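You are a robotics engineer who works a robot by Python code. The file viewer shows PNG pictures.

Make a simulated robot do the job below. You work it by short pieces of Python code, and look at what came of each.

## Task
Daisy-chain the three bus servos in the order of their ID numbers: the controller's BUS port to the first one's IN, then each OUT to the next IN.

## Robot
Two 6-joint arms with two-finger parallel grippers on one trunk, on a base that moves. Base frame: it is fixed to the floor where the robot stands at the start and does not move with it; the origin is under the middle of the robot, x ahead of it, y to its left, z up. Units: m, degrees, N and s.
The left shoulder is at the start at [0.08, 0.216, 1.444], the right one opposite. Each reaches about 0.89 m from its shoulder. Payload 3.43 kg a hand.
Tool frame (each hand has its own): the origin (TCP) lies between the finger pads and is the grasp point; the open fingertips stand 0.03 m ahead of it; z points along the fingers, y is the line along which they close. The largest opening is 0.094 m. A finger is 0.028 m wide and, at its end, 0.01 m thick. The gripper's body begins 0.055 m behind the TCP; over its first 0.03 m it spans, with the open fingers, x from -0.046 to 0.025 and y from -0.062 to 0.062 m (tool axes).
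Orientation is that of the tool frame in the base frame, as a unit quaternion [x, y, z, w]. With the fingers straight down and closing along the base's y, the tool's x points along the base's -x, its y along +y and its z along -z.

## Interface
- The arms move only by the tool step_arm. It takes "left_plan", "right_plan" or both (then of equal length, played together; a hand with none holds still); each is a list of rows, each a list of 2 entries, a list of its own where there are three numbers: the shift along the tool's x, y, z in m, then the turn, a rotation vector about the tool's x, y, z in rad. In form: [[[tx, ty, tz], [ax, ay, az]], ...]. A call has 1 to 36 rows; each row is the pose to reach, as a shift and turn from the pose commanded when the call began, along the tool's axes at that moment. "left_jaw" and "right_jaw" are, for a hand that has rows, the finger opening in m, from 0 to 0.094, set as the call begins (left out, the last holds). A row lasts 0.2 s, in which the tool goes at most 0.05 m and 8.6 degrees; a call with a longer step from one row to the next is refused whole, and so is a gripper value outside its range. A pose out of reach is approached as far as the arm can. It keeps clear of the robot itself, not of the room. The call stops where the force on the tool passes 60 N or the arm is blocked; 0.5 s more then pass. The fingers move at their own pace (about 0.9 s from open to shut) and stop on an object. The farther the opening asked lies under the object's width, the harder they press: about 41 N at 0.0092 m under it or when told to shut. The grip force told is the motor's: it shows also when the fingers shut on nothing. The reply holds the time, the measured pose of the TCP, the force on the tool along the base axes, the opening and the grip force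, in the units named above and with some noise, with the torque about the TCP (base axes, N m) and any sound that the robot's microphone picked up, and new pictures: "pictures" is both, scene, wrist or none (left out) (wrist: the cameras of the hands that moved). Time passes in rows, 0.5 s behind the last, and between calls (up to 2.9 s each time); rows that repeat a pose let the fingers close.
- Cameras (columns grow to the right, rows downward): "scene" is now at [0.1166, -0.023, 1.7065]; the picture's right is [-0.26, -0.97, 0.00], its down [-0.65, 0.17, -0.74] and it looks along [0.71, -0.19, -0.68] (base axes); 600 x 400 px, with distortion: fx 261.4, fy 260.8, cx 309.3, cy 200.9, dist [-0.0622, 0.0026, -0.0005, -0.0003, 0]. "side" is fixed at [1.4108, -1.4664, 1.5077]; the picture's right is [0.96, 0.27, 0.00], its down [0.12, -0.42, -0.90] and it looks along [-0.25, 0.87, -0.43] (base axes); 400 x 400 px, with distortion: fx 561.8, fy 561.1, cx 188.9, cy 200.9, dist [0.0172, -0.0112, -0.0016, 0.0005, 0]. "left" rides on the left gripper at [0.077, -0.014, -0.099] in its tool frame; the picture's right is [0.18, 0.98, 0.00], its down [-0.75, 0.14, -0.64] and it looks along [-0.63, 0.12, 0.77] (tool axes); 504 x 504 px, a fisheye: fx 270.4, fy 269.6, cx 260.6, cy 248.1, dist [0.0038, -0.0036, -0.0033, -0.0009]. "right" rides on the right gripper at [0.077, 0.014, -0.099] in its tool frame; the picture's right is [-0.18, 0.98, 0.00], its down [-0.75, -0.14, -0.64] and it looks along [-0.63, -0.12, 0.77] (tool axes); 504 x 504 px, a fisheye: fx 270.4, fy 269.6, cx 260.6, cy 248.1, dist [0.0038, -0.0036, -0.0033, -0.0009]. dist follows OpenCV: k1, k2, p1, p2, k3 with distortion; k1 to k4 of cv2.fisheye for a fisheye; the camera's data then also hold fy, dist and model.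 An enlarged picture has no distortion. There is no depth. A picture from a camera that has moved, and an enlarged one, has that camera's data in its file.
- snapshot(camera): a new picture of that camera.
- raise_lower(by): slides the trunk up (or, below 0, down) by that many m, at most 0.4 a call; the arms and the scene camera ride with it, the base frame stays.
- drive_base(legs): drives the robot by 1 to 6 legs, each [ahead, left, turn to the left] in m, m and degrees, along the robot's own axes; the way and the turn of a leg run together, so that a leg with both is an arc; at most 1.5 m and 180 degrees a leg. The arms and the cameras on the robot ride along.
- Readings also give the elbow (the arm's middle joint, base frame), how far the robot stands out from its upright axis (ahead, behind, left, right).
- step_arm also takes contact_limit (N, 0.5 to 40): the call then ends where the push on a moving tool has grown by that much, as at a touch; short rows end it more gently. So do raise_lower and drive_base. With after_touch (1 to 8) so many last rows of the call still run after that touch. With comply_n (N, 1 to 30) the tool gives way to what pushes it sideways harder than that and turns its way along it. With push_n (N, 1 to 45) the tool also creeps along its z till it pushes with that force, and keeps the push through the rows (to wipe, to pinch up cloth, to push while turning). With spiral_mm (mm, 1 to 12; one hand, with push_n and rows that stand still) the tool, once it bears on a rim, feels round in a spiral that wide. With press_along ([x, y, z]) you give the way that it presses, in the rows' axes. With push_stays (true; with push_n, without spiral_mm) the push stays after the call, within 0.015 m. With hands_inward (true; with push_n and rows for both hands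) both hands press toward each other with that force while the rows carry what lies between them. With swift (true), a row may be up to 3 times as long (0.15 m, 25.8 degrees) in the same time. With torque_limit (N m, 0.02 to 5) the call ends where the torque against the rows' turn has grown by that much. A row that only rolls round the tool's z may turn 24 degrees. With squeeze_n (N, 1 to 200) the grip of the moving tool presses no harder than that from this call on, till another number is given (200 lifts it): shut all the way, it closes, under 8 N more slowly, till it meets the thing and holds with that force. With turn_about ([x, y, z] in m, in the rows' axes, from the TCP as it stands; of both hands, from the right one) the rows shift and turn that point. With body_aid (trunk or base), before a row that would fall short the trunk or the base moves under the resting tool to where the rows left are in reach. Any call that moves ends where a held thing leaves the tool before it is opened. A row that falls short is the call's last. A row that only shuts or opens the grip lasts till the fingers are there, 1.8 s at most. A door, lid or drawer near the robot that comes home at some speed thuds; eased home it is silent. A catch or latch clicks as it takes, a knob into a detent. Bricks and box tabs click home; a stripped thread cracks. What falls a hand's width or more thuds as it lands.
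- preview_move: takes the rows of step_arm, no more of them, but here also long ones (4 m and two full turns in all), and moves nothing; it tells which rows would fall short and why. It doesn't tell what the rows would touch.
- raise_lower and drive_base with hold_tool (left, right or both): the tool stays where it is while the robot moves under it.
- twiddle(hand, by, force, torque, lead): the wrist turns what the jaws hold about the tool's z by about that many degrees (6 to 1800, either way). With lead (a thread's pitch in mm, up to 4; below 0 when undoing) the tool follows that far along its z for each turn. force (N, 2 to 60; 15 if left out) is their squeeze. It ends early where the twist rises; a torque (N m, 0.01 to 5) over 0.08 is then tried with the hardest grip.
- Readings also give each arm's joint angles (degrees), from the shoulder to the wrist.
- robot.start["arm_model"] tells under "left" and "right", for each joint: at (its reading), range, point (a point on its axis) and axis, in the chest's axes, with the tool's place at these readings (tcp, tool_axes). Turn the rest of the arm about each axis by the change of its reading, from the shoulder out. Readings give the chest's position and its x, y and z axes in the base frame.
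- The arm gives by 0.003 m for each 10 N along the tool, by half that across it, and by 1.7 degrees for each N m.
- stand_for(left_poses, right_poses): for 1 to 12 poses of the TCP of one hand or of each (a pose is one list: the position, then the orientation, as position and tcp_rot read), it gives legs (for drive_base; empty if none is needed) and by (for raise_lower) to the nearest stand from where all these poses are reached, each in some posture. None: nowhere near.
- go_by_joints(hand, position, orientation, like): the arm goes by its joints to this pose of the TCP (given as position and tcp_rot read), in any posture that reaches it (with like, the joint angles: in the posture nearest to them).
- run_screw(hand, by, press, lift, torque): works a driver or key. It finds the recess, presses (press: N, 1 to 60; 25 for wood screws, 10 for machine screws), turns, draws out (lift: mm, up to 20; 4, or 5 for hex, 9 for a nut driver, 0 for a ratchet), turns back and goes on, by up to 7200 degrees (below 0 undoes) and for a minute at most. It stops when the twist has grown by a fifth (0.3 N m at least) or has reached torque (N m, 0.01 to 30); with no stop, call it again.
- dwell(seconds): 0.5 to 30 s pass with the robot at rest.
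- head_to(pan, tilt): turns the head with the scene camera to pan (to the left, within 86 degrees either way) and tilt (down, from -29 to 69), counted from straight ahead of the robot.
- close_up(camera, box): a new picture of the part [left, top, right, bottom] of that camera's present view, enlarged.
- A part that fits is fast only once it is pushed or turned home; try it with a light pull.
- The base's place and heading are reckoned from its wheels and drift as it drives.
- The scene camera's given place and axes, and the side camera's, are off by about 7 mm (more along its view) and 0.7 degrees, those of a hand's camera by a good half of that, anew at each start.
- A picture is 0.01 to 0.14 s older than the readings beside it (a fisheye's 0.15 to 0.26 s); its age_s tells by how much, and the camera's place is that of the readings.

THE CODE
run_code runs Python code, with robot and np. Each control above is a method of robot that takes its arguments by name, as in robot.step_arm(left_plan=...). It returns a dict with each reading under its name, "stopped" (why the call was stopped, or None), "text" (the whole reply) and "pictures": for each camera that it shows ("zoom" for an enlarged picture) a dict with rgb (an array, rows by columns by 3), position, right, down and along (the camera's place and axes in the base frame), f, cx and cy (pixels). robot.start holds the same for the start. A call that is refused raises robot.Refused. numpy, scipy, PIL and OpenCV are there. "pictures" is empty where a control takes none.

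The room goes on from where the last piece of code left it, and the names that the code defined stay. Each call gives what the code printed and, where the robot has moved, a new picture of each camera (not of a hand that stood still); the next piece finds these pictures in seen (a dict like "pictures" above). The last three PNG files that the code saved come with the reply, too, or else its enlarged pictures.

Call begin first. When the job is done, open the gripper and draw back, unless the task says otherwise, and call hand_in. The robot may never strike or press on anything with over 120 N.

Request:
begin()

```text
The code runs in /workdir/runs/start0.
t: 0.0
left_position: [0.5274, 0.1971, 0.9716]
left_tcp_rot: [-0.001, 1.0, 0.0, 0.0]
left_ft_force: [0.1, -0.1, -0.6]
left_ft_torque: [-0.03, -0.01, 0.0]
left_opening: 0.094
left_gripper_force: 0.0
left_joint angles: [-2.4, 16.0, 0.0, 93.5, 0.0, -109.5, 2.4]
left_elbow: [0.2182, 0.2088, 1.1053]
right_position: [0.4498, -0.1975, 0.9748]
right_tcp_rot: [0.0, 1.0, 0.0, 0.0]
right_ft_force: [-0.2, 0.6, -0.6]
right_ft_torque: [-0.04, 0.01, 0.0]
right_opening: 0.0939
right_gripper_force: 0.0
right_joint angles: [-3.0, 4.5, 0.0, 109.5, 0.0, -114.0, 3.0]
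right_elbow: [0.1432, -0.2124, 1.0857]
trunk travel left (down, up): [-0.775, 0.065]
robot x, y, heading: [-0.0022, 0.0039, 0.0]
stands out: [0.573, 0.332, 0.305, 0.304]
chest position: [0.0001, -0.0007, 1.4429]
chest axes: [[1.0, 0.0, -0.0002], [0.0, 1.0, 0.0], [0.0002, 0.0, 1.0]]
head pan, tilt: [-14.9, 42.6]
at 0 s; pictures: scene, right, left, side
```

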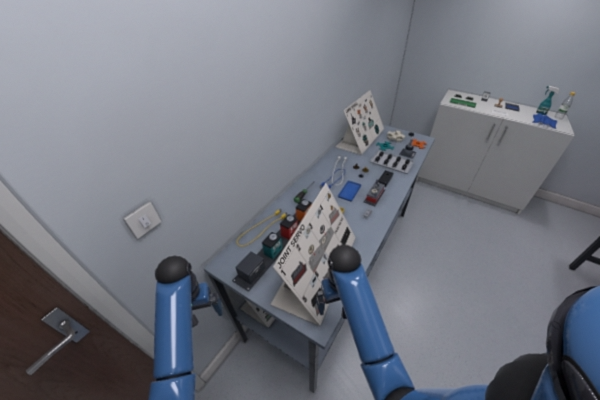

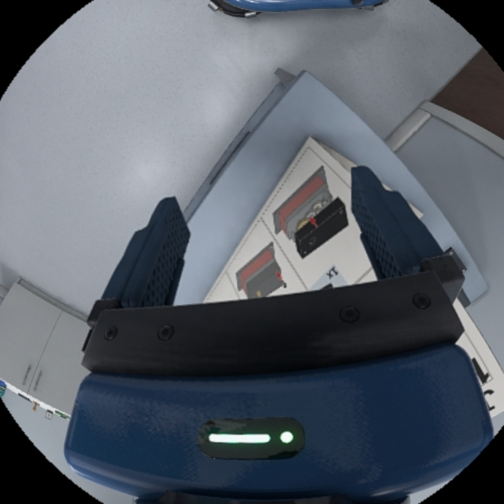

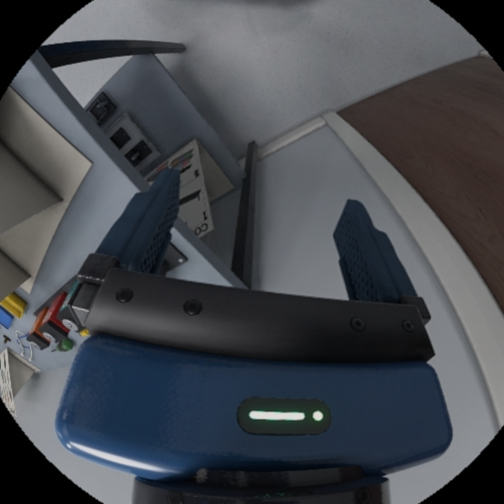

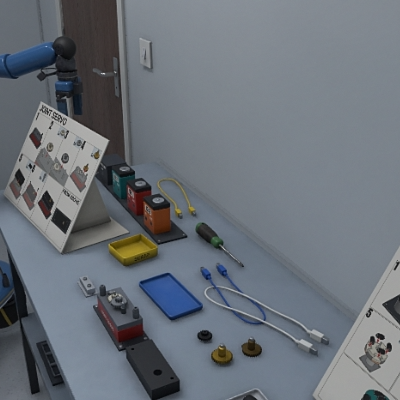

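```python
print(robot.start.keys())
print(robot.start['arm_model'])
for k,v in robot.start['pictures'].items():
    print(k,{a:b for a,b in v.items() if a!='rgb'})
r=robot.close_up(camera='scene',box=[210,170,350,310])
r=robot.close_up(camera='side',box=[90,140,230,280])
r=robot.close_up(camera='side',box=[170,230,340,400])
print(r['text'])
```

```text
dict_keys(['stopped', 'text', 't', 'left_position', 'left_tcp_rot', 'left_ft_force', 'left_ft_torque', 'left_opening', 'left_gripper_force', 'left_joint angles', 'left_elbow', 'right_position', 'right_tcp_rot', 'right_ft_force', 'right_ft_torque', 'right_opening', 'right_gripper_force', 'right_joint angles', 'right_elbow', 'trunk travel left (down, up)', 'robot x, y, heading', 'stands out', 'chest position', 'chest axes', 'head pan, tilt', 'pictures', 'arm_model'])
{'left': {'at': [-2.44, 16.02, 0.0, 93.46, 0.0, -109.48, 2.44], 'range': [[-107.0, 107.0], [-66.0, 124.0], [0.0, 0.0], [2.0, 147.0], [-164.0, 164.0], [-115.0, 115.0], [-172.0, 172.0]], 'point': [[0.0797, 0.2156, 0.1021], [0.0797, 0.2156, 0.0002], [0.1097, 0.2144, -0.1043], [0.2152, 0.2099, -0.3379], [0.3233, 0.2053, -0.3389], [0.5266, 0.1966, -0.2668], [0.5267, 0.1966, -0.3368]], 'axis': [[-0.0002, 0.0, 1.0], [-0.0425, -0.9991, 0.0], [0.0, 0.0, 0.0], [-0.0425, -0.9991, 0.0], [-0.9418, 0.0401, -0.3337], [-0.0425, -0.9991, -0.0001], [-0.0002, 0.0, 1.0]], 'slides': [False, False, False, False, False, False, False], 'tcp': [0.5267, 0.1966, -0.4718], 'tool_axes': [[-1.0, 0.0, -0.0002], [0.0, 1.0, 0.0], [0.0002, 0.0, -1.0]]}, 'right': {'at': [-3.0, 4.48, 0.0, 109.55, 0.0, -114.03, 3.0], 'range': [[-107.0, 107.0], [-66.0, 124.0], [0.0, 0.0], [2.0, 147.0], [-164.0, 164.0], [-115.0, 115.0], [-172.0, 172.0]], 'point': [[0.0797, -0.2156, 0.1021], [0.0797, -0.2156, 0.0002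], [0.0882, -0.2152, -0.1082], [0.1449, -0.2122, -0.3582], [0.2526, -0.2066, -0.3506], [0.4496, -0.1962, -0.2626], [0.4496, -0.1962, -0.3326]], 'axis': [[0.0002, 0.0, -1.0], [0.0524, -0.9986, 0.0], [0.0, 0.0, 0.0], [0.0524, -0.9986, 0.0], [0.912, 0.0478, 0.4074], [0.0524, -0.9986, 0.0001], [0.0002, 0.0, -1.0]], 'slides': [False, False, False, False, False, False, False], 'tcp': [0.4496, -0.1962, -0.4676], 'tool_axes': [[-1.0, 0.0, -0.0002], [0.0, 1.0, 0.0], [0.0002, 0.0, -1.0]]}}
scene {'position': array([ 0.1166, -0.023 ,  1.7065]), 'right': array([-2.569e-01, -9.664e-01,  1.000e-04]), 'down': array([-0.654 ,  0.1738, -0.7363]), 'along': array([ 0.7116, -0.1892, -0.6767]), 'f': 261.4, 'cx': 309.3, 'cy': 200.9, 'fy': 260.8, 'dist': array([-0.0622,  0.0026, -0.0005, -0.0003,  0.    ]), 'model': 'radial', 'age_s': 0.094}
right {'position': array([ 0.3734, -0.182 ,  1.0753]), 'right': array([1.850e-01, 9.827e-01, 2.000e-04]), 'down': array([ 0.7533, -0.1419,  0.6421]), 'along': array([ 0.6312, -0.1186, -0.7665]), 'f': 270.4, 'cx': 260.6, 'cy': 248.1, 'fy': 269.6, 'dist': array([ 0.0038, -0.0036, -0.0033, -0.0009]), 'model': 'fisheye', 'age_s': 0.18}
left {'position': array([0.4489, 0.1823, 1.0706]), 'right': array([-1.848e-01,  9.828e-01, -3.000e-04]), 'down': array([0.7528, 0.1418, 0.6428]), 'along': array([ 0.6317,  0.1185, -0.7661]), 'f': 270.4, 'cx': 260.6, 'cy': 248.1, 'fy': 269.6, 'dist': array([ 0.0038, -0.0036, -0.0033, -0.0009]), 'model': 'fisheye', 'age_s': 0.169}
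side {'position': array([ 1.4108, -1.4664,  1.5077]), 'right': array([0.9619, 0.2733, 0.    ]), 'down': array([ 0.1182, -0.4159, -0.9017]), 'along': array([-0.2465,  0.8674, -0.4324]), 'f': 561.8, 'cx': 188.9, 'cy': 200.9, 'fy': 561.1, 'dist': array([ 0.0172, -0.0112, -0.0016,  0.0005,  0.    ]), 'model': 'radial', 'age_s': 0.073}
2.35 times; it has an f, cx and cy of its own
at 0 s; pictures: 002_zoom.png, 003_zoom.png, 004_zoom.png
```

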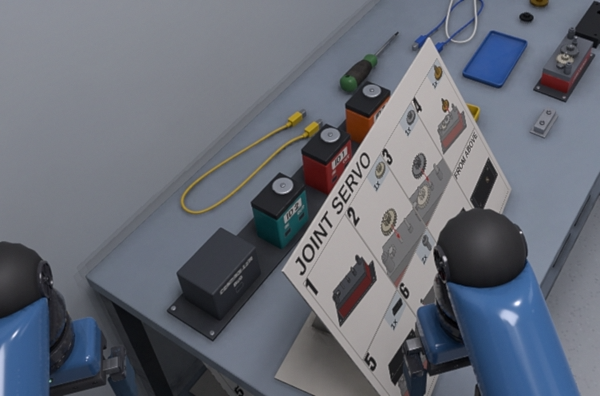

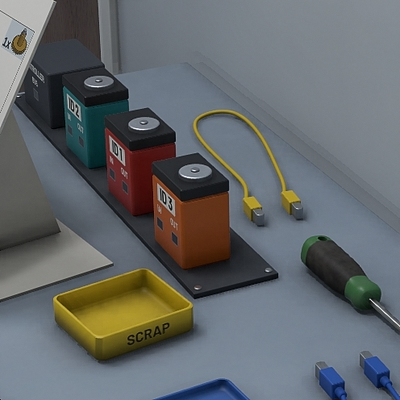

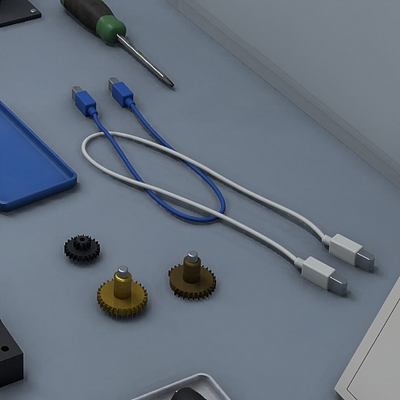

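```python
import cv2
from PIL import Image
from scipy.spatial.transform import Rotation as R
np.set_printoptions(precision=4,suppress=True,linewidth=160)
def camR(c): return np.array([c['right'],c['down'],c['along']],float)
def ray(c,u,v):
    fx=c['f'];fy=c.get('fy',fx)
    K=np.array([[fx,0,c['cx']],[0,fy,c['cy']],[0,0,1.]])
    p=np.array([[[u,v]]],float)
    m=c.get('model',None)
    if m=='fisheye':
        q=cv2.fisheye.undistortPoints(p,K,np.array(c['dist'],float))[0,0]
    elif m=='radial' and c.get('dist') is not None:
        q=cv2.undistortPointsIter(p,K,np.array(c['dist'],float),None,None,(3,100,1e-9))[0,0]
    else:
        q=np.array([(u-c['cx'])/fx,(v-c['cy'])/fy])
    d=camR(c).T@np.array([q[0],q[1],1.]); return np.array(c['position'],float),d/np.linalg.norm(d)
def proj(c,P):
    P=np.atleast_2d(np.array(P,float))
    q=(P-np.array(c['position']))@camR(c).T
    fx=c['f'];fy=c.get('fy',fx)
    K=np.array([[fx,0,c['cx']],[0,fy,c['cy']],[0,0,1.]])
    m=c.get('model',None)
    if m=='fisheye':
        r=np.hypot(q[:,0],q[:,1]);th=np.arctan2(r,q[:,2]);k=c['dist']
        td=th*(1+k[0]*th**2+k[1]*th**4+k[2]*th**6+k[3]*th**8)
        o=np.stack([fx*td*q[:,0]/np.maximum(r,1e-12)+c['cx'],fy*td*q[:,1]/np.maximum(r,1e-12)+c['cy']],1)
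    elif m=='radial' and c.get('dist') is not None:
        o=cv2.projectPoints(q.reshape(-1,1,3),np.zeros(3),np.zeros(3),K,np.array(c['dist'],float))[0].reshape(-1,2)
    else:
        o=np.stack([fx*q[:,0]/q[:,2]+c['cx'],fy*q[:,1]/q[:,2]+c['cy']],1)
    return o
def tri(*obs):
    A=np.zeros((3,3));b=np.zeros(3);rs=[]
    for c,u,v in obs:
        o,d=ray(c,u,v);M=np.eye(3)-np.outer(d,d);A+=M;b+=M@o;rs.append((o,M))
    P=np.linalg.solve(A,b)
    return P,[float(np.linalg.norm(M@(P-o)).round(4)) for o,M in rs]
def onz(c,u,v,z):
    o,d=ray(c,u,v);return o+d*(z-o[2])/d[2]
def zoom(cam,box):
    return robot.close_up(camera=cam,box=list(box))['pictures']['zoom']
z1=zoom('scene',[210,170,350,310]); z2=zoom('side',[90,140,230,280]); z3=zoom('side',[170,230,340,400])
print({a:b for a,b in z1.items() if a!='rgb'},z1['rgb'].shape)
print('id2 horn',tri((z1,283,185),(z2,98,81)))
print('id1 horn',tri((z1,329,134),(z2,144,123)))
print('id3 horn',tri((z1,371,90),(z2,195,170)))
print('y plug',tri((z1,302,112),(z2,298,214)))
print('y plug',tri((z1,319,122),(z2,260,219)))
print('screwdriver tip',tri((z1,398,32),(z3,173,86)))
print('gear',tri((z1,526,16),(z3,82,246)))
S=robot.start['pictures']
print('stand top', tri((z1,429,37),(S['side'],110,140)), tri((z1,282,270),(S['side'],41,101)))
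```

```text
{'position': array([ 0.1166, -0.023 ,  1.7065]), 'right': array([-0.2569, -0.9664,  0.0001]), 'down': array([-0.654 ,  0.1738, -0.7363]), 'along': array([ 0.7116, -0.1892, -0.6767]), 'f': 723.2, 'cx': 383.1, 'cy': 86.5, 'age_s': 0.094} (396, 600, 3)
id2 horn (array([ 0.8137, -0.0564,  0.8841]), [0.0005, 0.0005])
id1 horn (array([ 0.8963, -0.1427,  0.8843]), [0.0003, 0.0003])
id3 horn (array([ 0.9776, -0.2309,  0.8849]), [0.0001, 0.0001])
y plug (array([ 1.0449, -0.1202,  0.7961]), [0.0009, 0.0009])
y plug (array([ 1.0125, -0.1442,  0.7971]), [0.0001, 0.0001])
screwdriver tip (array([ 1.226 , -0.3486,  0.7955]), [0.0009, 0.0009])
gear (array([ 1.2019, -0.6179,  0.8003]), [0.0002, 0.0002])
stand top (array([ 0.882 , -0.2943,  1.0589]), [0.0001, 0.0001]) (array([ 0.5524, -0.0309,  1.0585]), [0.0006, 0.0006])
at 0 s; pictures: 005_zoom.png, 006_zoom.png, 007_zoom.png
```

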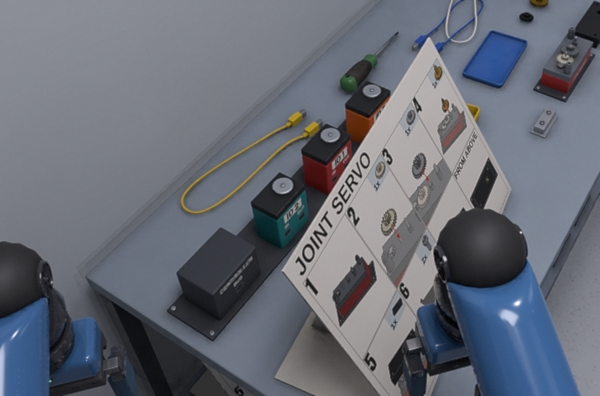

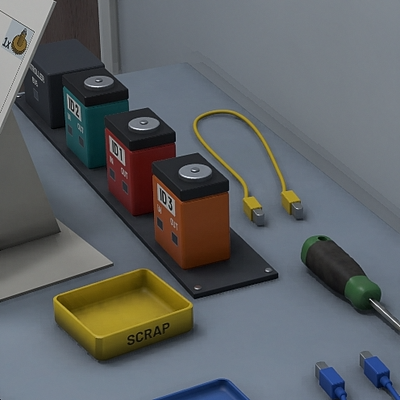

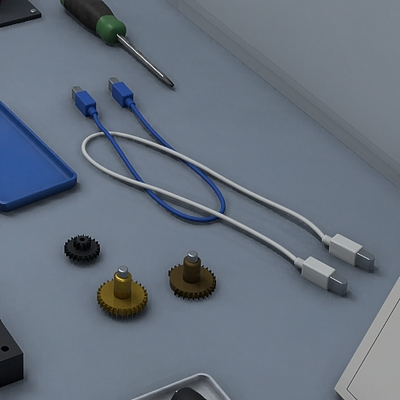

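```python
ZT=0.79
sc=S['scene'];sd=S['side']
for n,p in dict(backleft=onz(z1,87,280,ZT),frontleft=onz(sc,325,347,ZT),frontright=onz(sc,434,138,ZT),fe=onz(sc,385,232,ZT),
   footL=onz(z1,275,377,ZT),footR=onz(z2,113,264,ZT),footR2=onz(sd,63,252,ZT),footLf=onz(sc,320,325,ZT),
   plateFL=onz(z1,212,340,ZT+.003),plateBL=onz(z1,167,309,ZT+.003),plateFR=onz(z2,194,293,ZT+.004),plateBR=onz(z2,278,273,ZT+.004),
   scrap=onz(z2,122,305,ZT+.02),blue1=onz(z3,84,102,ZT+.006),blue2=onz(z3,122,94,ZT+.006),w1=onz(z3,318,272,ZT+.006),w2=onz(z3,345,249,ZT+.006),
   cabL=onz(sc,420,180,0),cabR=onz(sc,520,213,0),stool=onz(sc,572,267,0)).items():
    a=np.radians(-46.8);U=np.array([np.cos(a),np.sin(a),0]);V=np.array([-np.sin(a),np.cos(a),0])
    q=p-np.array([0.8963,-0.1427,0])
    print(n,p,round(q@U,3),round(q@V,3))
r=robot.head_to(pan=-70,tilt=45)
Image.fromarray(r['pictures']['scene']['rgb']).save('a.png')
r=robot.head_to(pan=-20,tilt=45)
zz=zoom('side',[0,90,170,260])
Image.fromarray(zz['rgb']).save('b.png')
```

```text
backleft [0.7898 0.2424 0.79  ] -0.354 0.186
frontleft [ 0.3849 -0.1474  0.79  ] -0.347 -0.376
frontright [ 1.4978 -1.3196  0.79  ] 1.27 -0.367
fe [ 0.7853 -0.5621  0.79  ] 0.23 -0.368
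footL [0.5758 0.0006 0.79  ] -0.324 -0.135
footR [ 0.9035 -0.2554  0.79  ] 0.087 -0.072
footR2 [ 0.7814 -0.3948  0.79  ] 0.105 -0.256
footLf [ 0.4583 -0.1521  0.79  ] -0.293 -0.326
plateFL [0.6474 0.0751 0.793 ] -0.329 -0.032
plateBL [0.7104 0.1318 0.793 ] -0.327 0.052
plateFR [ 0.9953 -0.2925  0.794 ] 0.177 -0.03
plateBR [ 1.0573 -0.2369  0.794 ] 0.179 0.053
scrap [ 0.9517 -0.3553  0.81  ] 0.193 -0.105
blue1 [ 1.1481 -0.4008  0.796 ] 0.36 0.007
blue2 [ 1.1807 -0.3765  0.796 ] 0.365 0.047
w1 [ 1.3926 -0.5922  0.796 ] 0.667 0.054
w2 [ 1.4115 -0.557   0.796 ] 0.655 0.092
cabL [ 1.9267 -1.7309  0.    ] 1.863 -0.336
cabR [ 1.2255 -2.4067  0.    ] 1.876 -1.31
stool [ 0.6074 -2.3372  0.    ] 1.402 -1.713
at 3 s; pictures: scene, side, a.png, b.png
```

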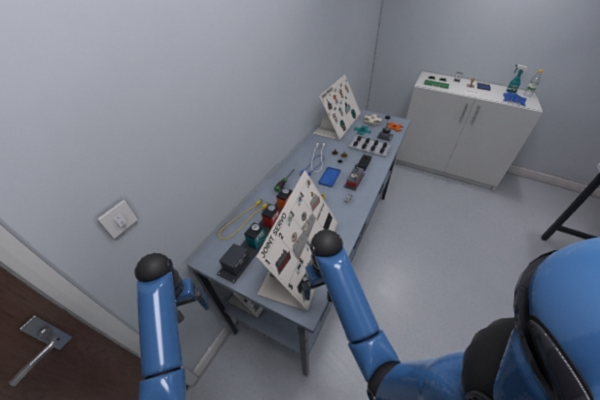

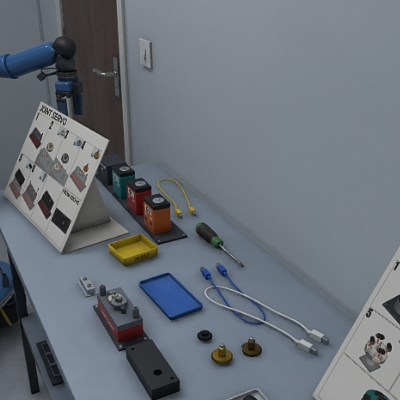

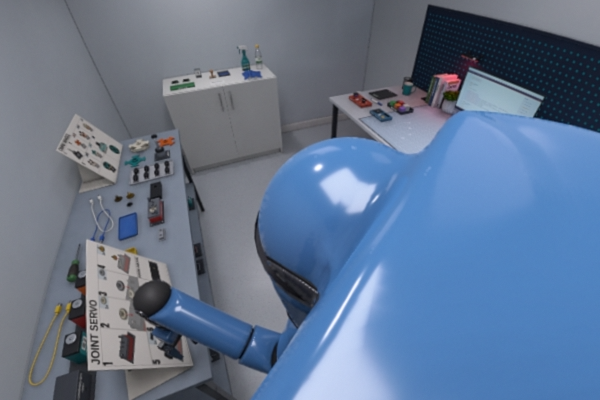

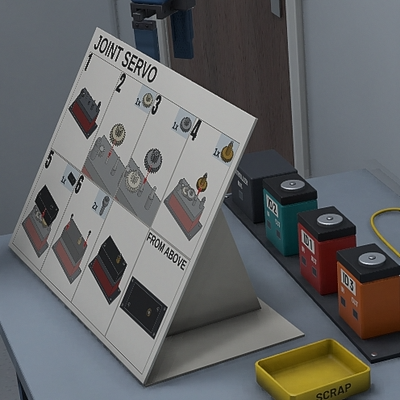

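```python
def save(p,name,scale=1):
    im=Image.fromarray(p['rgb'] if isinstance(p,dict) else p)
    if scale!=1: im=im.resize((int(im.width*scale),int(im.height*scale)),Image.LANCZOS)
    im.save(name)
a=zoom('side',[110,165,176,231]); save(a,'a.png',2)
b=zoom('side',[150,175,216,241]); c=zoom('side',[185,245,251,311]); d=zoom('side',[275,310,341,376])
save(np.hstack([b['rgb'],c['rgb'],d['rgb']]),'b.png',1.5)
e=zoom('scene',[290,100,410,220]); save(e,'c.png',2)
```

```text
at 3 s; pictures: a.png, b.png, c.png
```

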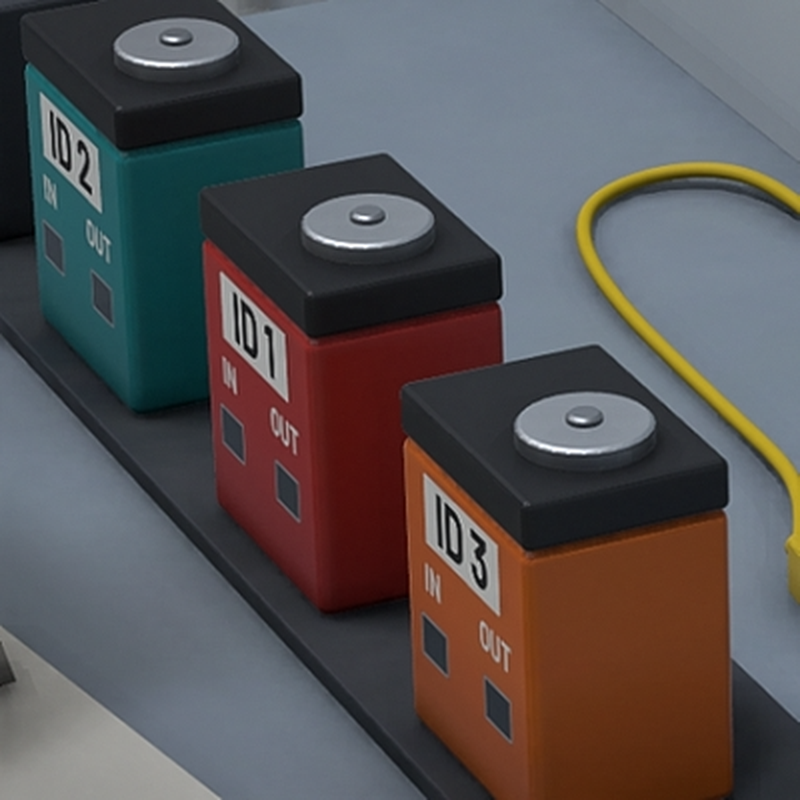

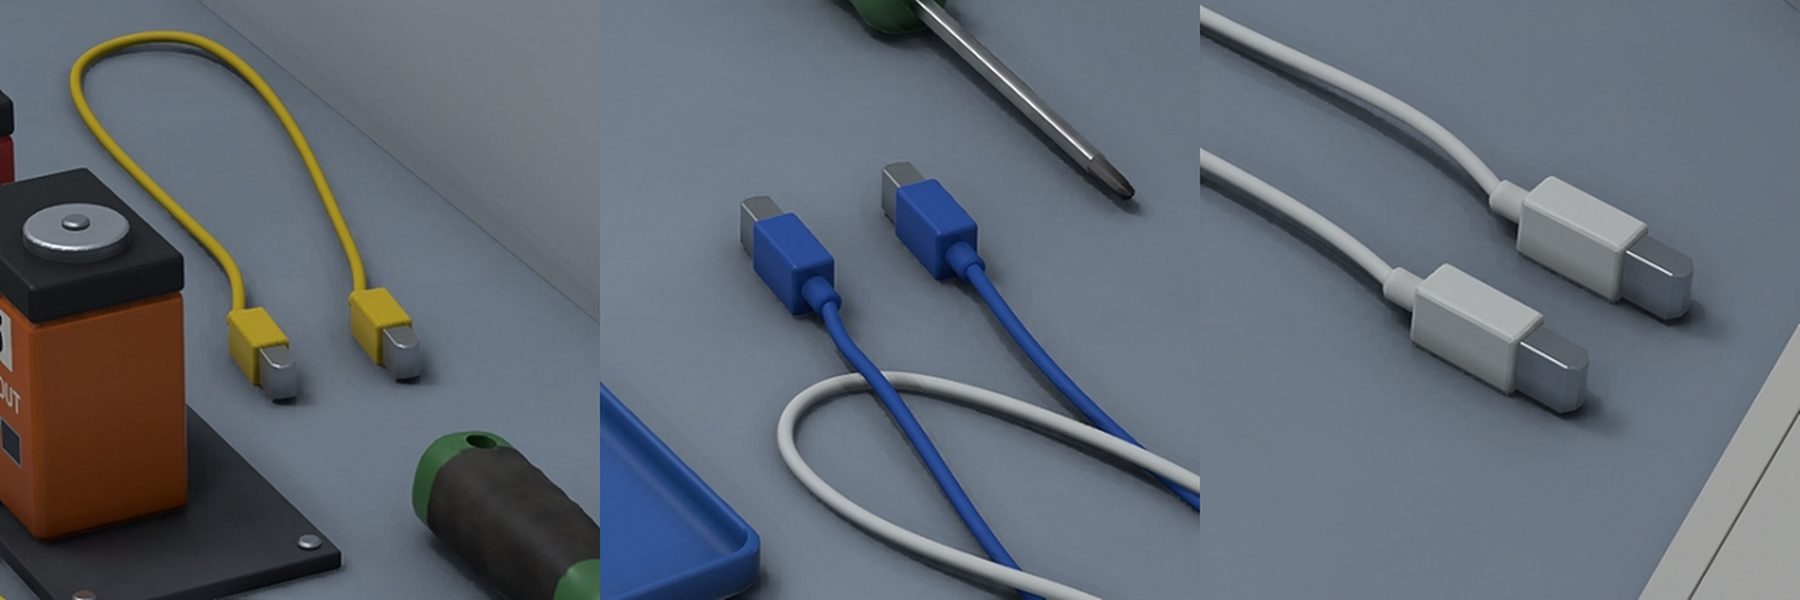

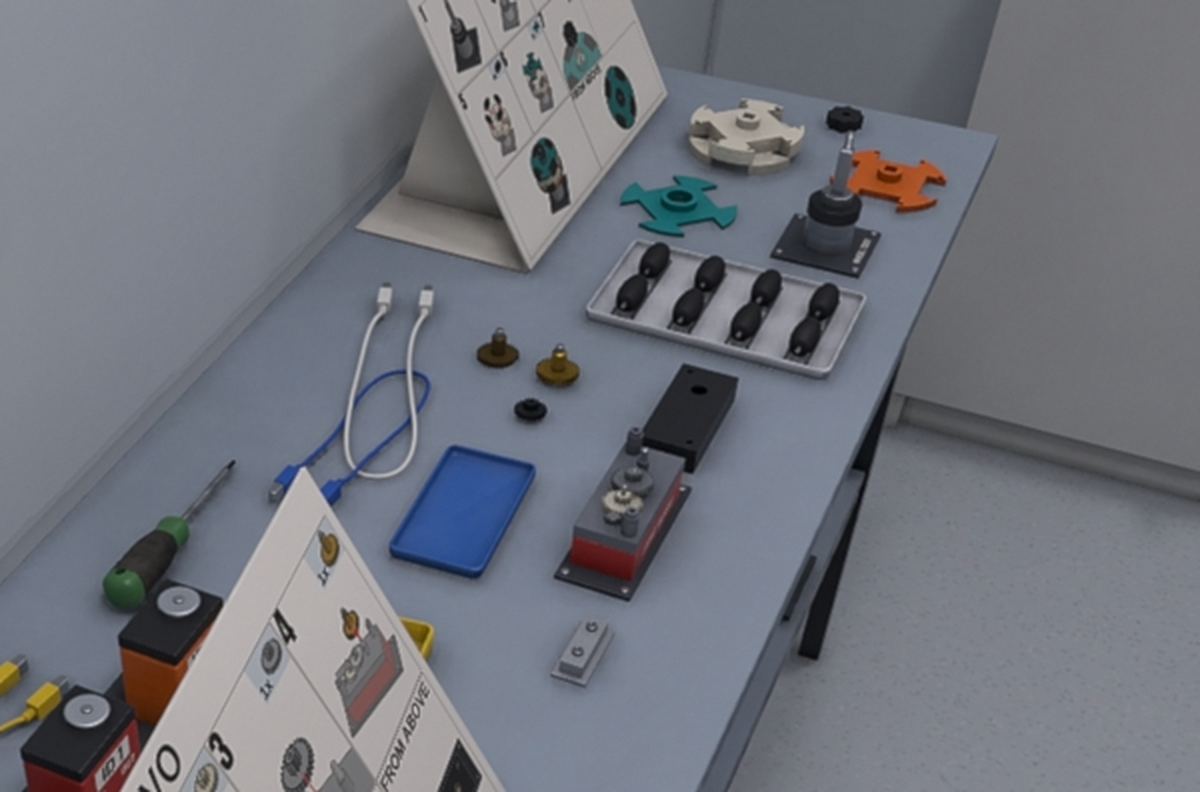

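```python
ST={}
def upd(r):
    for k,v in r.items():
        if k not in('pictures','text'): ST[k]=v
    return r
upd(r)
def pose(h): return np.array(ST[h+'_position'],float),R.from_quat(ST[h+'_tcp_rot'])
def rows_to(h,P,Q=None,step=0.03,astep=7,nmin=1,start=None):
    p,q=start if start is not None else pose(h)
    if Q is None: Q=q
    d=q.inv().apply(np.array(P,float)-p); a=(q.inv()*Q).as_rotvec()
    n=max(nmin,int(np.ceil(np.linalg.norm(d)/step)),int(np.ceil(np.degrees(np.linalg.norm(a))/astep)))
    return [[list(map(float,d*(i+1)/n)),list(map(float,a*(i+1)/n))] for i in range(n)]
def show(r,hs=('left','right')):
    if r.get('stopped'): print('STOPPED',r['stopped'])
    for h in hs:
        if h+'_position' in r: print(h,r[h+'_position'],r[h+'_tcp_rot'],'F',r[h+'_ft_force'],'open',r[h+'_opening'],r[h+'_gripper_force'],'J',r[h+'_joint angles'])
n=8
plan=[[[0,0,-0.22*(i+1)/n],[0,0,0]] for i in range(n)]
print(robot.preview_move(left_plan=plan,right_plan=plan)['text'])
r=upd(robot.raise_lower(by=0.06)); print(r['text'])
```

```text
left hand would fall short: row 2, 3, 4, 5, 6, 7, 8 (row 2: joint 5 at its end (1 is at the shoulder); short by 0.02 m and 0.0 degrees; no clear posture reaches the last pose from here; with body_aid the robot looks for a place from which the rows are in reach)
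right hand would fall short: row 1, 2, 3, 4, 5, 6, 7, 8 (row 1: joint 5 at its end (1 is at the shoulder); short by 0.02 m and 0.0 degrees; no clear posture reaches the last pose from here; with body_aid the robot looks for a place from which the rows are in reach)
t: 4.5
left_position: [0.5279, 0.1972, 1.0302]
left_tcp_rot: [-0.001, 1.0, 0.0, -0.001]
left_ft_force: [0.1, 0.5, -0.5]
left_ft_torque: [0.01, 0.03, 0.04]
left_opening: 0.094
left_gripper_force: 0.0
left_joint angles: [-2.4, 16.0, 0.0, 93.4, 0.0, -109.4, 2.4]
left_elbow: [0.215, 0.2112, 1.1609]
right_position: [0.4497, -0.1959, 1.0346]
right_tcp_rot: [0.0, 1.0, 0.0, 0.0]
right_ft_force: [-0.3, 0.9, 1.3]
right_ft_torque: [0.0, 0.0, -0.02]
right_opening: 0.0939
right_gripper_force: 0.0
right_joint angles: [-3.0, 4.4, 0.0, 109.5, 0.0, -114.0, 3.0]
right_elbow: [0.1431, -0.2117, 1.1461]
trunk travel left (down, up): [-0.835, 0.005]
robot x, y, heading: [-0.0022, 0.0039, 0.0]
stands out: [0.573, 0.332, 0.304, 0.305]
chest position: [0.0012, 0.0004, 1.5021]
chest axes: [[1.0, 0.0, -0.0002], [0.0, 1.0, 0.0], [0.0002, 0.0, 1.0]]
head pan, tilt: [-20.0, 45.1]
at 5 s; pictures: scene, right, left, side
```

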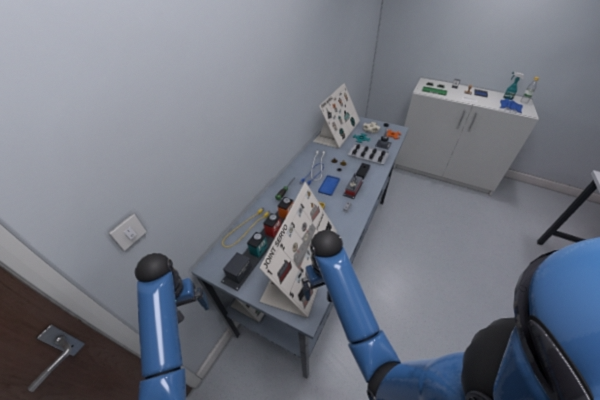

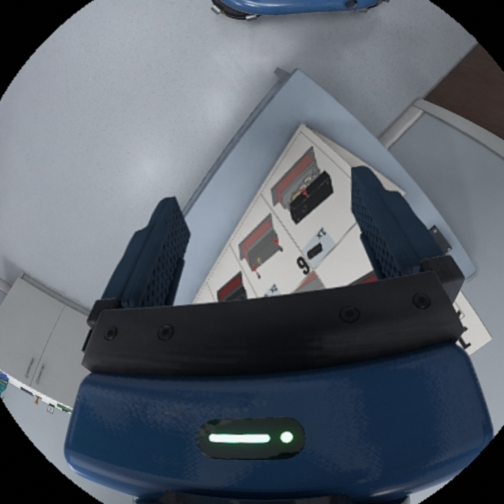

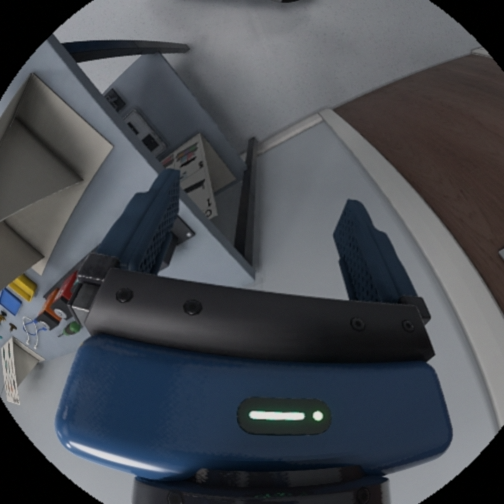

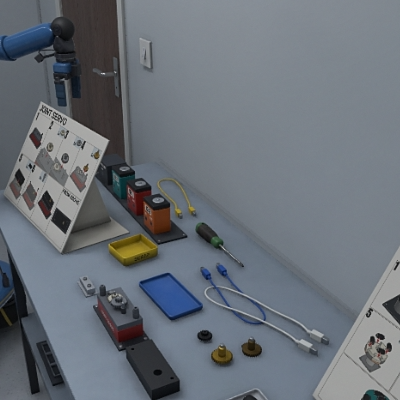

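```python
AM=robot.start['arm_model']
def fk(h,q):
    m=AM[h];T=np.eye(4);pts=[]
    for i in range(7):
        p=np.array(m['point'][i]);pts.append((T@np.r_[p,1])[:3])
        ax=np.array(m['axis'][i])
        if np.linalg.norm(ax)<.5: continue
        Ri=R.from_rotvec(ax/np.linalg.norm(ax)*np.radians(q[i]-m['at'][i])).as_matrix()
        Ti=np.eye(4);Ti[:3,:3]=Ri;Ti[:3,3]=p-Ri@p;T=T@Ti
    return (T@np.r_[m['tcp'],1])[:3],T[:3,:3]@np.array(m['tool_axes']).T,np.array(pts)
def chest(): return np.array(ST['chest position']),np.array(ST['chest axes']).T
def Qtool(yaw,pitch=0,roll=0):
    # yaw: direction (deg, base frame) in which the tool's -x points; pitch>0 swings the fingers toward that direction
    return R.from_euler('z',yaw,degrees=True)*R.from_euler('x',roll,degrees=True)*R.from_euler('y',-pitch,degrees=True)*R.from_quat([0,1,0,0])
print(Qtool(0,45).as_matrix())
pl=rows_to('left',[0.55,0.2,1.22],Qtool(0,45),nmin=10);pr=rows_to('right',[0.55,-0.2,1.22],Qtool(0,45),nmin=10)
print(robot.preview_move(left_plan=pl,right_plan=pr)['text'])
r=upd(robot.step_arm(left_plan=pl,right_plan=pr));show(r)
c,Rc=chest();print(c+Rc@fk('left',r['left_joint angles'])[0])
r=upd(robot.head_to(pan=0,tilt=69));save(r['pictures']['scene'],'a.png',1.5);hd=r['pictures']['scene']
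r=upd(robot.head_to(pan=-86,tilt=20));save(r['pictures']['scene'],'b.png')
r=upd(robot.head_to(pan=-20,tilt=45))
```

```text
[[-0.7071  0.      0.7071]
 [ 0.      1.      0.    ]
 [-0.7071  0.     -0.7071]]
every row is in reach
left [0.5493, 0.1996, 1.2208] [0.001, 0.924, 0.001, 0.383] F [-0.3, -0.9, -0.3] open 0.094 0.0 J [-3.1, 8.4, 0.0, 130.9, -2.3, -94.3, 2.0]
right [0.5522, -0.2012, 1.2215] [0.0, 0.923, 0.0, 0.384] F [0.5, 0.4, 0.3] open 0.0939 0.0 J [-2.5, 8.6, 0.0, 130.6, -1.8, -94.1, 1.6]
[0.5501 0.1989 1.221 ]
at 11 s; pictures: scene, right, left, side, a.png, b.png
```

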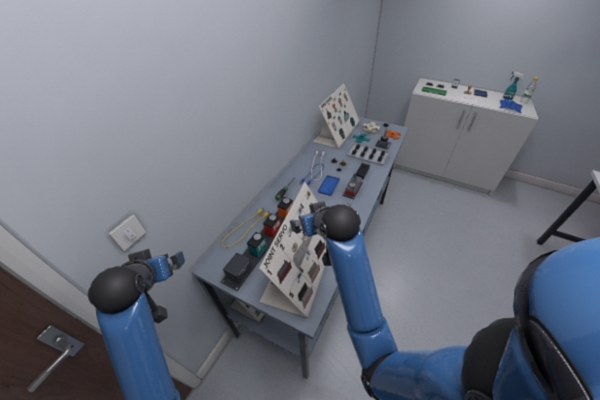

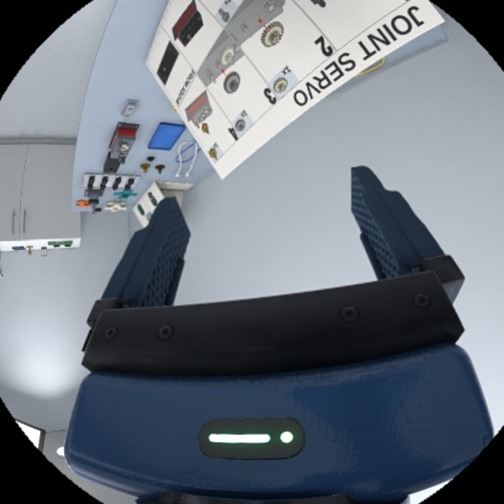

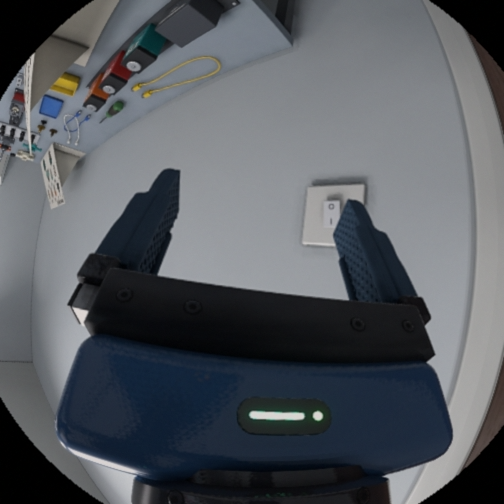

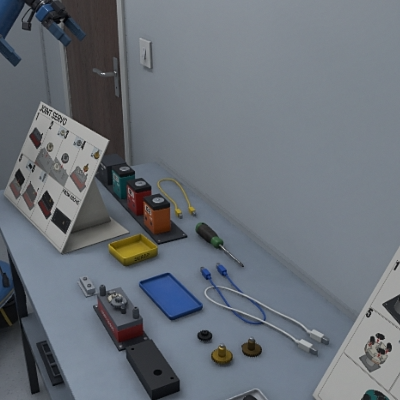

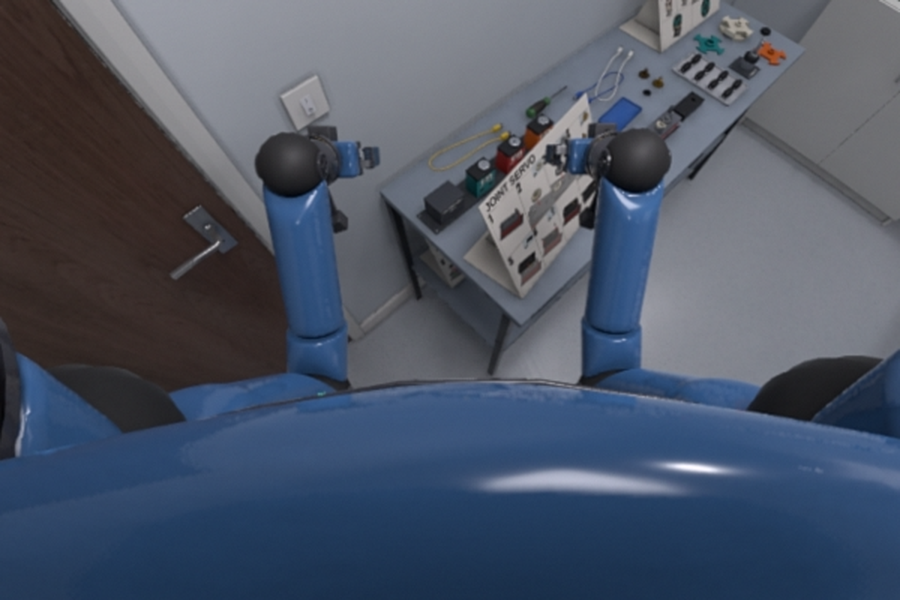

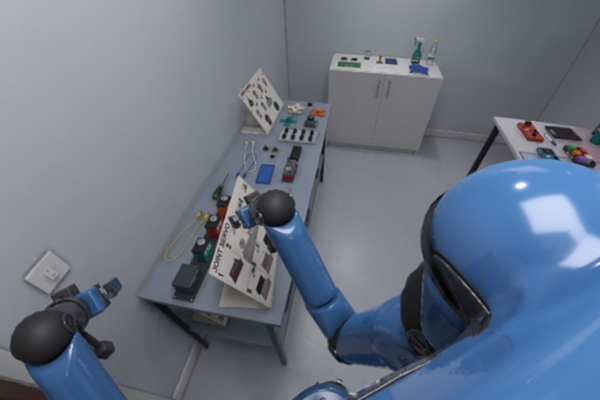

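```python
for u,v in[(215,5),(245,15),(300,10),(380,5)]: print([onz(S['right'],u,v,z) for z in(0.05,0.25)])
TA=-46.8;TO=np.array([0.8963,-0.1427,0.])
def TR(): return R.from_euler('z',TA,degrees=True)
def toT(P): return TR().inv().apply(np.array(P,float)-TO)
def fromT(p): return TR().apply(np.array(p,float))+TO
def robT():
    x,y,h=ST['robot x, y, heading'];p=toT([x,y,0]);return np.array([p[0],p[1],h-TA])
def leg_to(u,v,hd,frm=None):
    p=robT() if frm is None else frm
    d=R.from_euler('z',-p[2],degrees=True).apply([u-p[0],v-p[1],0]);return [float(d[0]),float(d[1]),float(hd-p[2])]
print(robT())
r=upd(robot.drive_base(legs=[[0,-0.48,0]]));print(r['stopped'],robT())
r=upd(robot.drive_base(legs=[leg_to(0.25,-0.9,robT()[2])]));print(r['stopped'],robT())
r=upd(robot.drive_base(legs=[[0,0,90-robT()[2]]]));print(r['stopped'],robT())
r=upd(robot.head_to(pan=0,tilt=50));print(r['text'])
```

```text
[array([ 0.1265, -0.293 ,  0.05  ]), array([ 0.1747, -0.2714,  0.25  ])]
[array([ 0.1919, -0.2014,  0.05  ]), array([ 0.2273, -0.1976,  0.25  ])]
[array([ 0.2019, -0.0132,  0.05  ]), array([ 0.2354, -0.0462,  0.25  ])]
[array([0.1825, 0.2871, 0.05  ]), array([0.2198, 0.1956, 0.25  ])]
[-0.7219 -0.5546 46.8   ]
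None [-0.3546 -0.8957 47.1   ]
None [ 0.2577 -0.8902 47.1   ]
None [ 0.2593 -0.8962 91.6   ]
t: 22.1
left_position: [0.6697, -0.4127, 1.2211]
left_tcp_rot: [-0.354, 0.853, 0.148, 0.353]
left_ft_force: [0.1, -0.3, -0.3]
left_ft_torque: [-0.01, 0.0, 0.01]
left_opening: 0.094
left_gripper_force: 0.1
left_joint angles: [-3.1, 8.4, 0.0, 130.9, -2.3, -94.3, 2.0]
left_elbow: [0.3914, -0.6736, 1.1495]
right_position: [0.9543, -0.6936, 1.2209]
right_tcp_rot: [-0.354, 0.853, 0.147, 0.354]
right_ft_force: [0.3, 0.2, -0.3]
right_ft_torque: [-0.01, -0.01, 0.0]
right_opening: 0.0939
right_gripper_force: 0.0
right_joint angles: [-2.5, 8.5, 0.0, 130.6, -1.8, -94.0, 1.6]
right_elbow: [0.6928, -0.9686, 1.1512]
trunk travel left (down, up): [-0.835, 0.005]
robot x, y, heading: [0.4205, -0.9452, 44.7]
stands out: [0.582, 0.397, 0.355, 0.358]
chest position: [0.422, -0.9415, 1.5044]
chest axes: [[0.7069, 0.7073, -0.0002], [-0.7073, 0.7069, -0.0001], [0.0, 0.0002, 1.0]]
head pan, tilt: [0.1, 50.1]
stops so far: 1
at 22 s; pictures: scene, right, left, side
```

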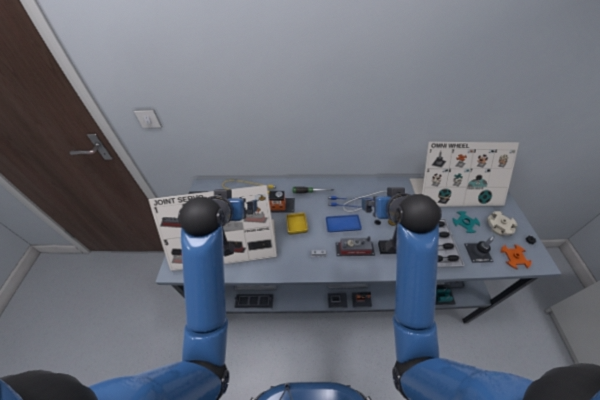

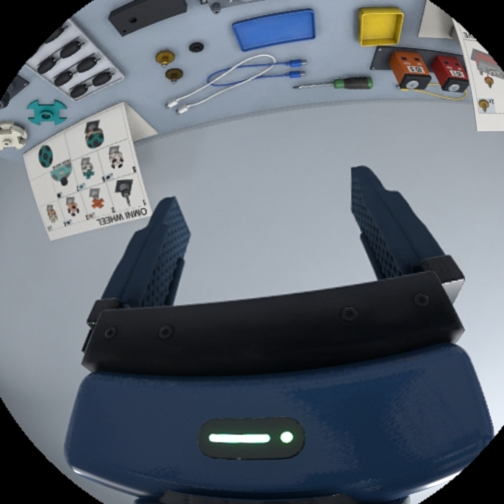

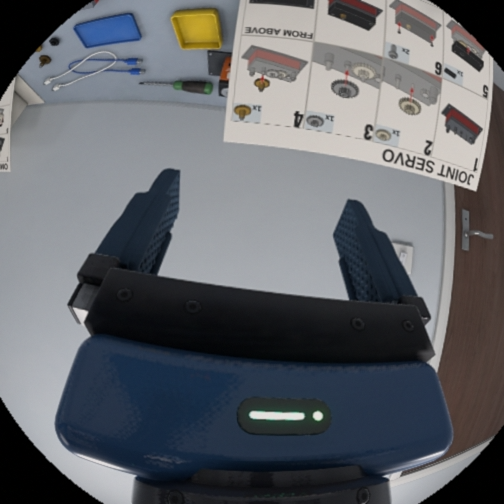

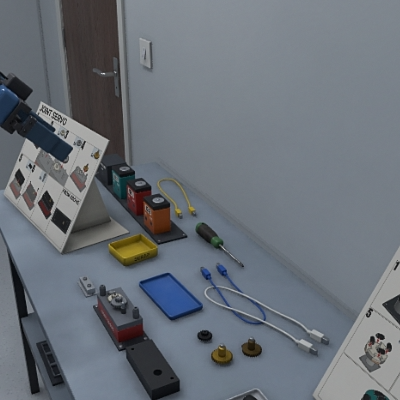

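```python
save(S['left']['rgb'][40:360,0:240][::-1,::-1],'a.png',3)
zc=zoom('right',[160,35,320,125]);save(zc['rgb'][::-1,::-1],'b.png',2)
print(zc['rgb'].shape,{a:b for a,b in zc.items() if a!='rgb'})
zs=zoom('scene',[140,160,320,290]);save(zs,'c.png',2)
```

```text
(504, 504, 3) {'position': array([ 0.8569, -0.7718,  1.2384]), 'right': array([-0.6043,  0.7861,  0.1302]), 'down': array([ 0.1539, -0.0451,  0.9871]), 'along': array([ 0.7818,  0.6165, -0.0938]), 'f': 632.8, 'cx': 321.9, 'cy': 749.7, 'age_s': 0.185}
at 22 s; pictures: a.png, b.png, c.png
```

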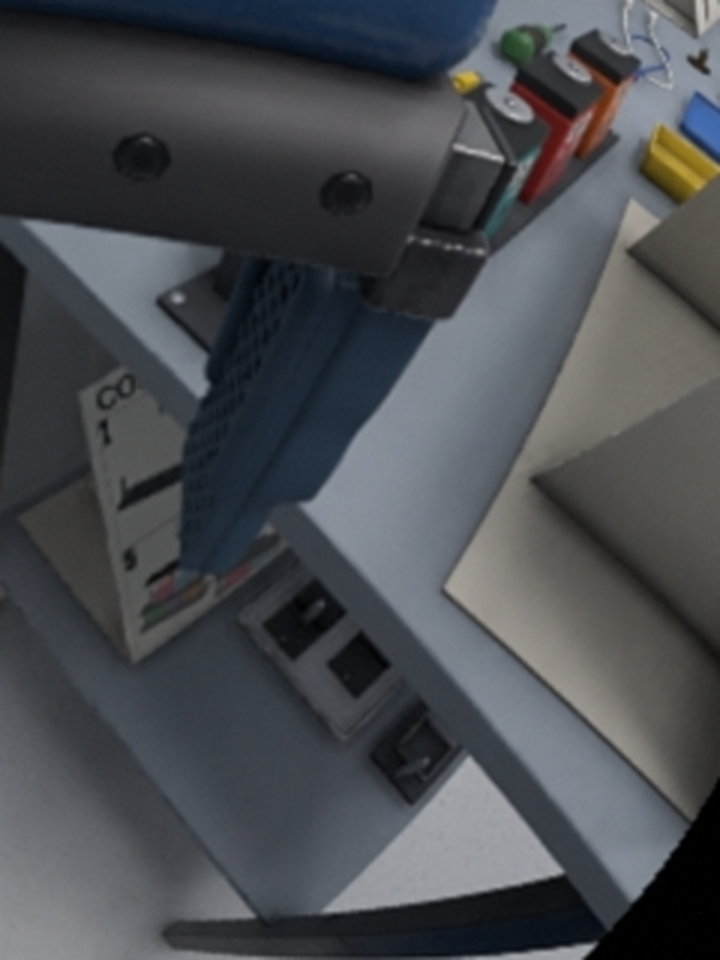

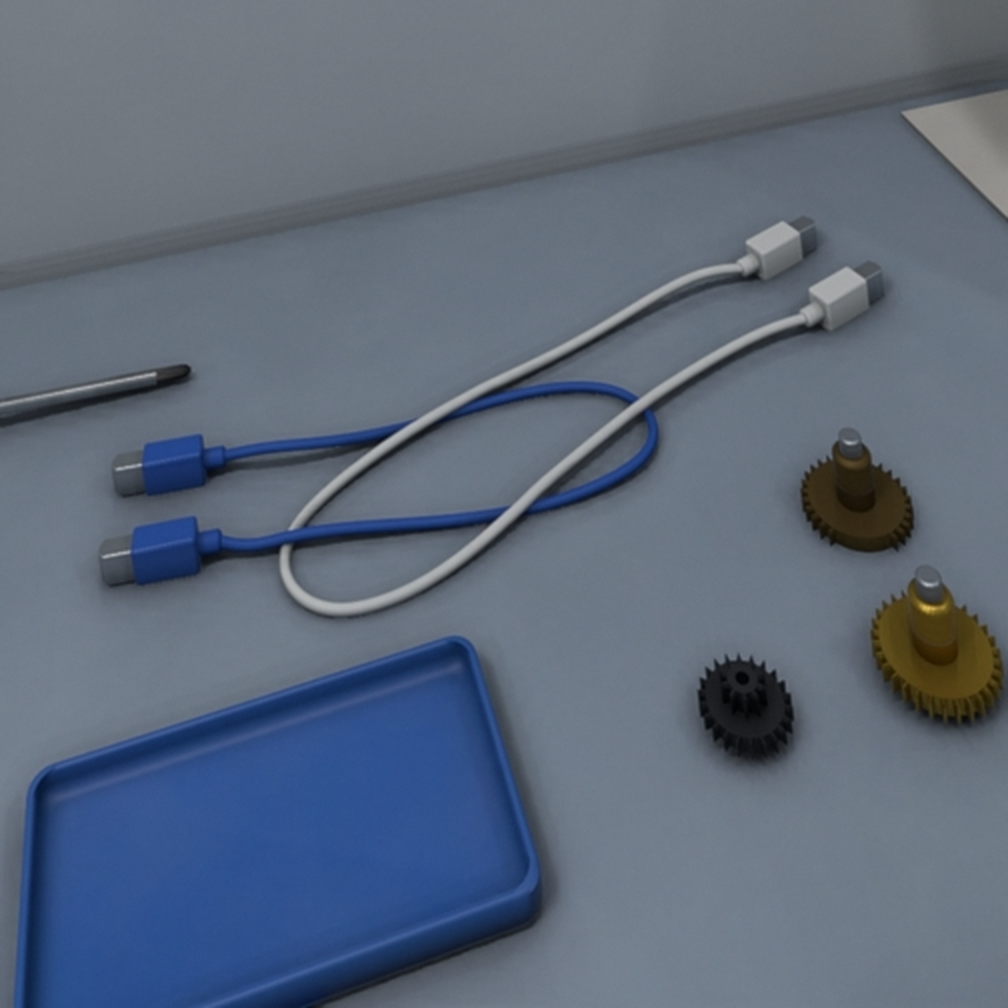

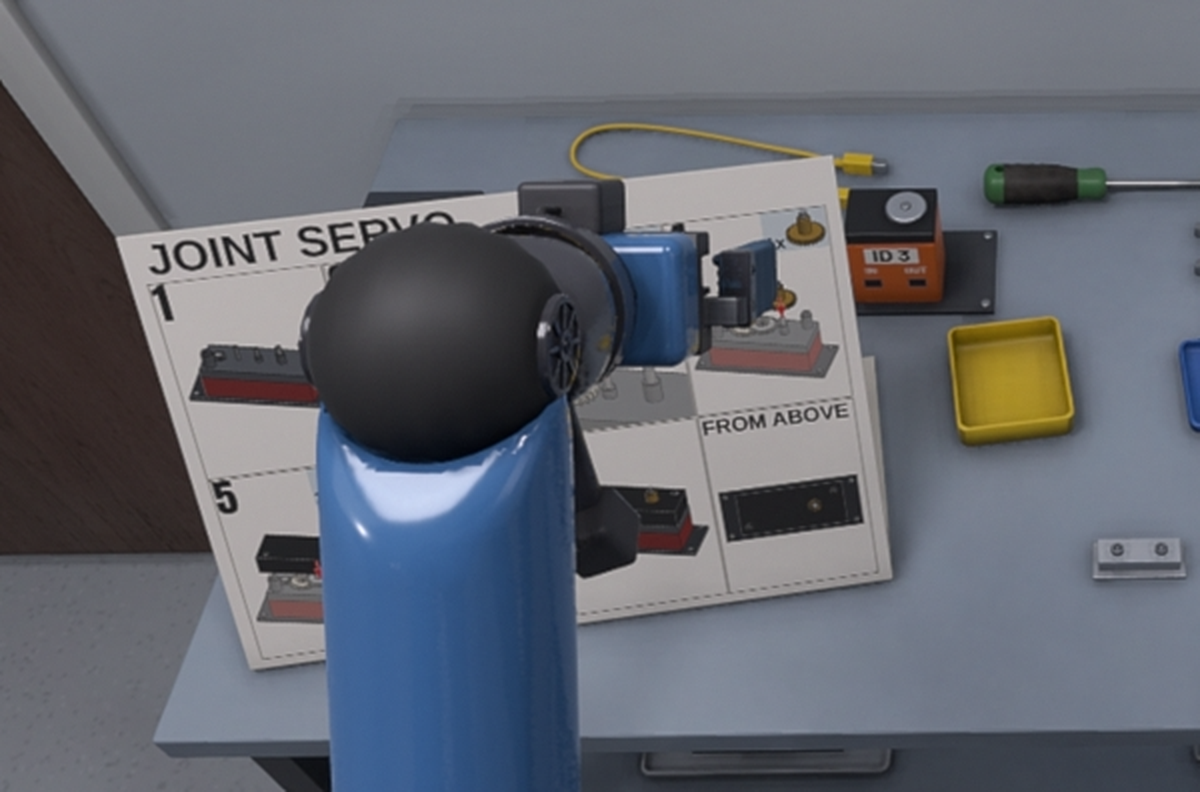

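```python
print(toT(onz(zs,905/2,205/2,0.885)),toT(onz(zs,155/2,742/2,0.79)),toT(onz(zs,986/2,302/2,0.794)))
r=upd(robot.head_to(pan=0,tilt=30));print(r['stopped'])
r=upd(robot.drive_base(legs=[[0,0,-80]]));print(r['stopped'],robT());p1=r['pictures']['scene'];save(p1,'a.png',2)
r=upd(robot.drive_base(legs=[[0,0,-70]]));print(r['stopped'],robT());p2=r['pictures']['scene'];save(p2,'b.png',2)
```

```text
[ 0.0942 -0.0153  0.885 ] [-0.3574 -0.4088  0.79  ] [ 0.1527 -0.0355  0.794 ]
None
None [ 0.2617 -0.8933  9.2   ]
None [  0.2574  -0.8938 -62.5   ]
at 30 s; pictures: scene, right, left, side, a.png, b.png
```

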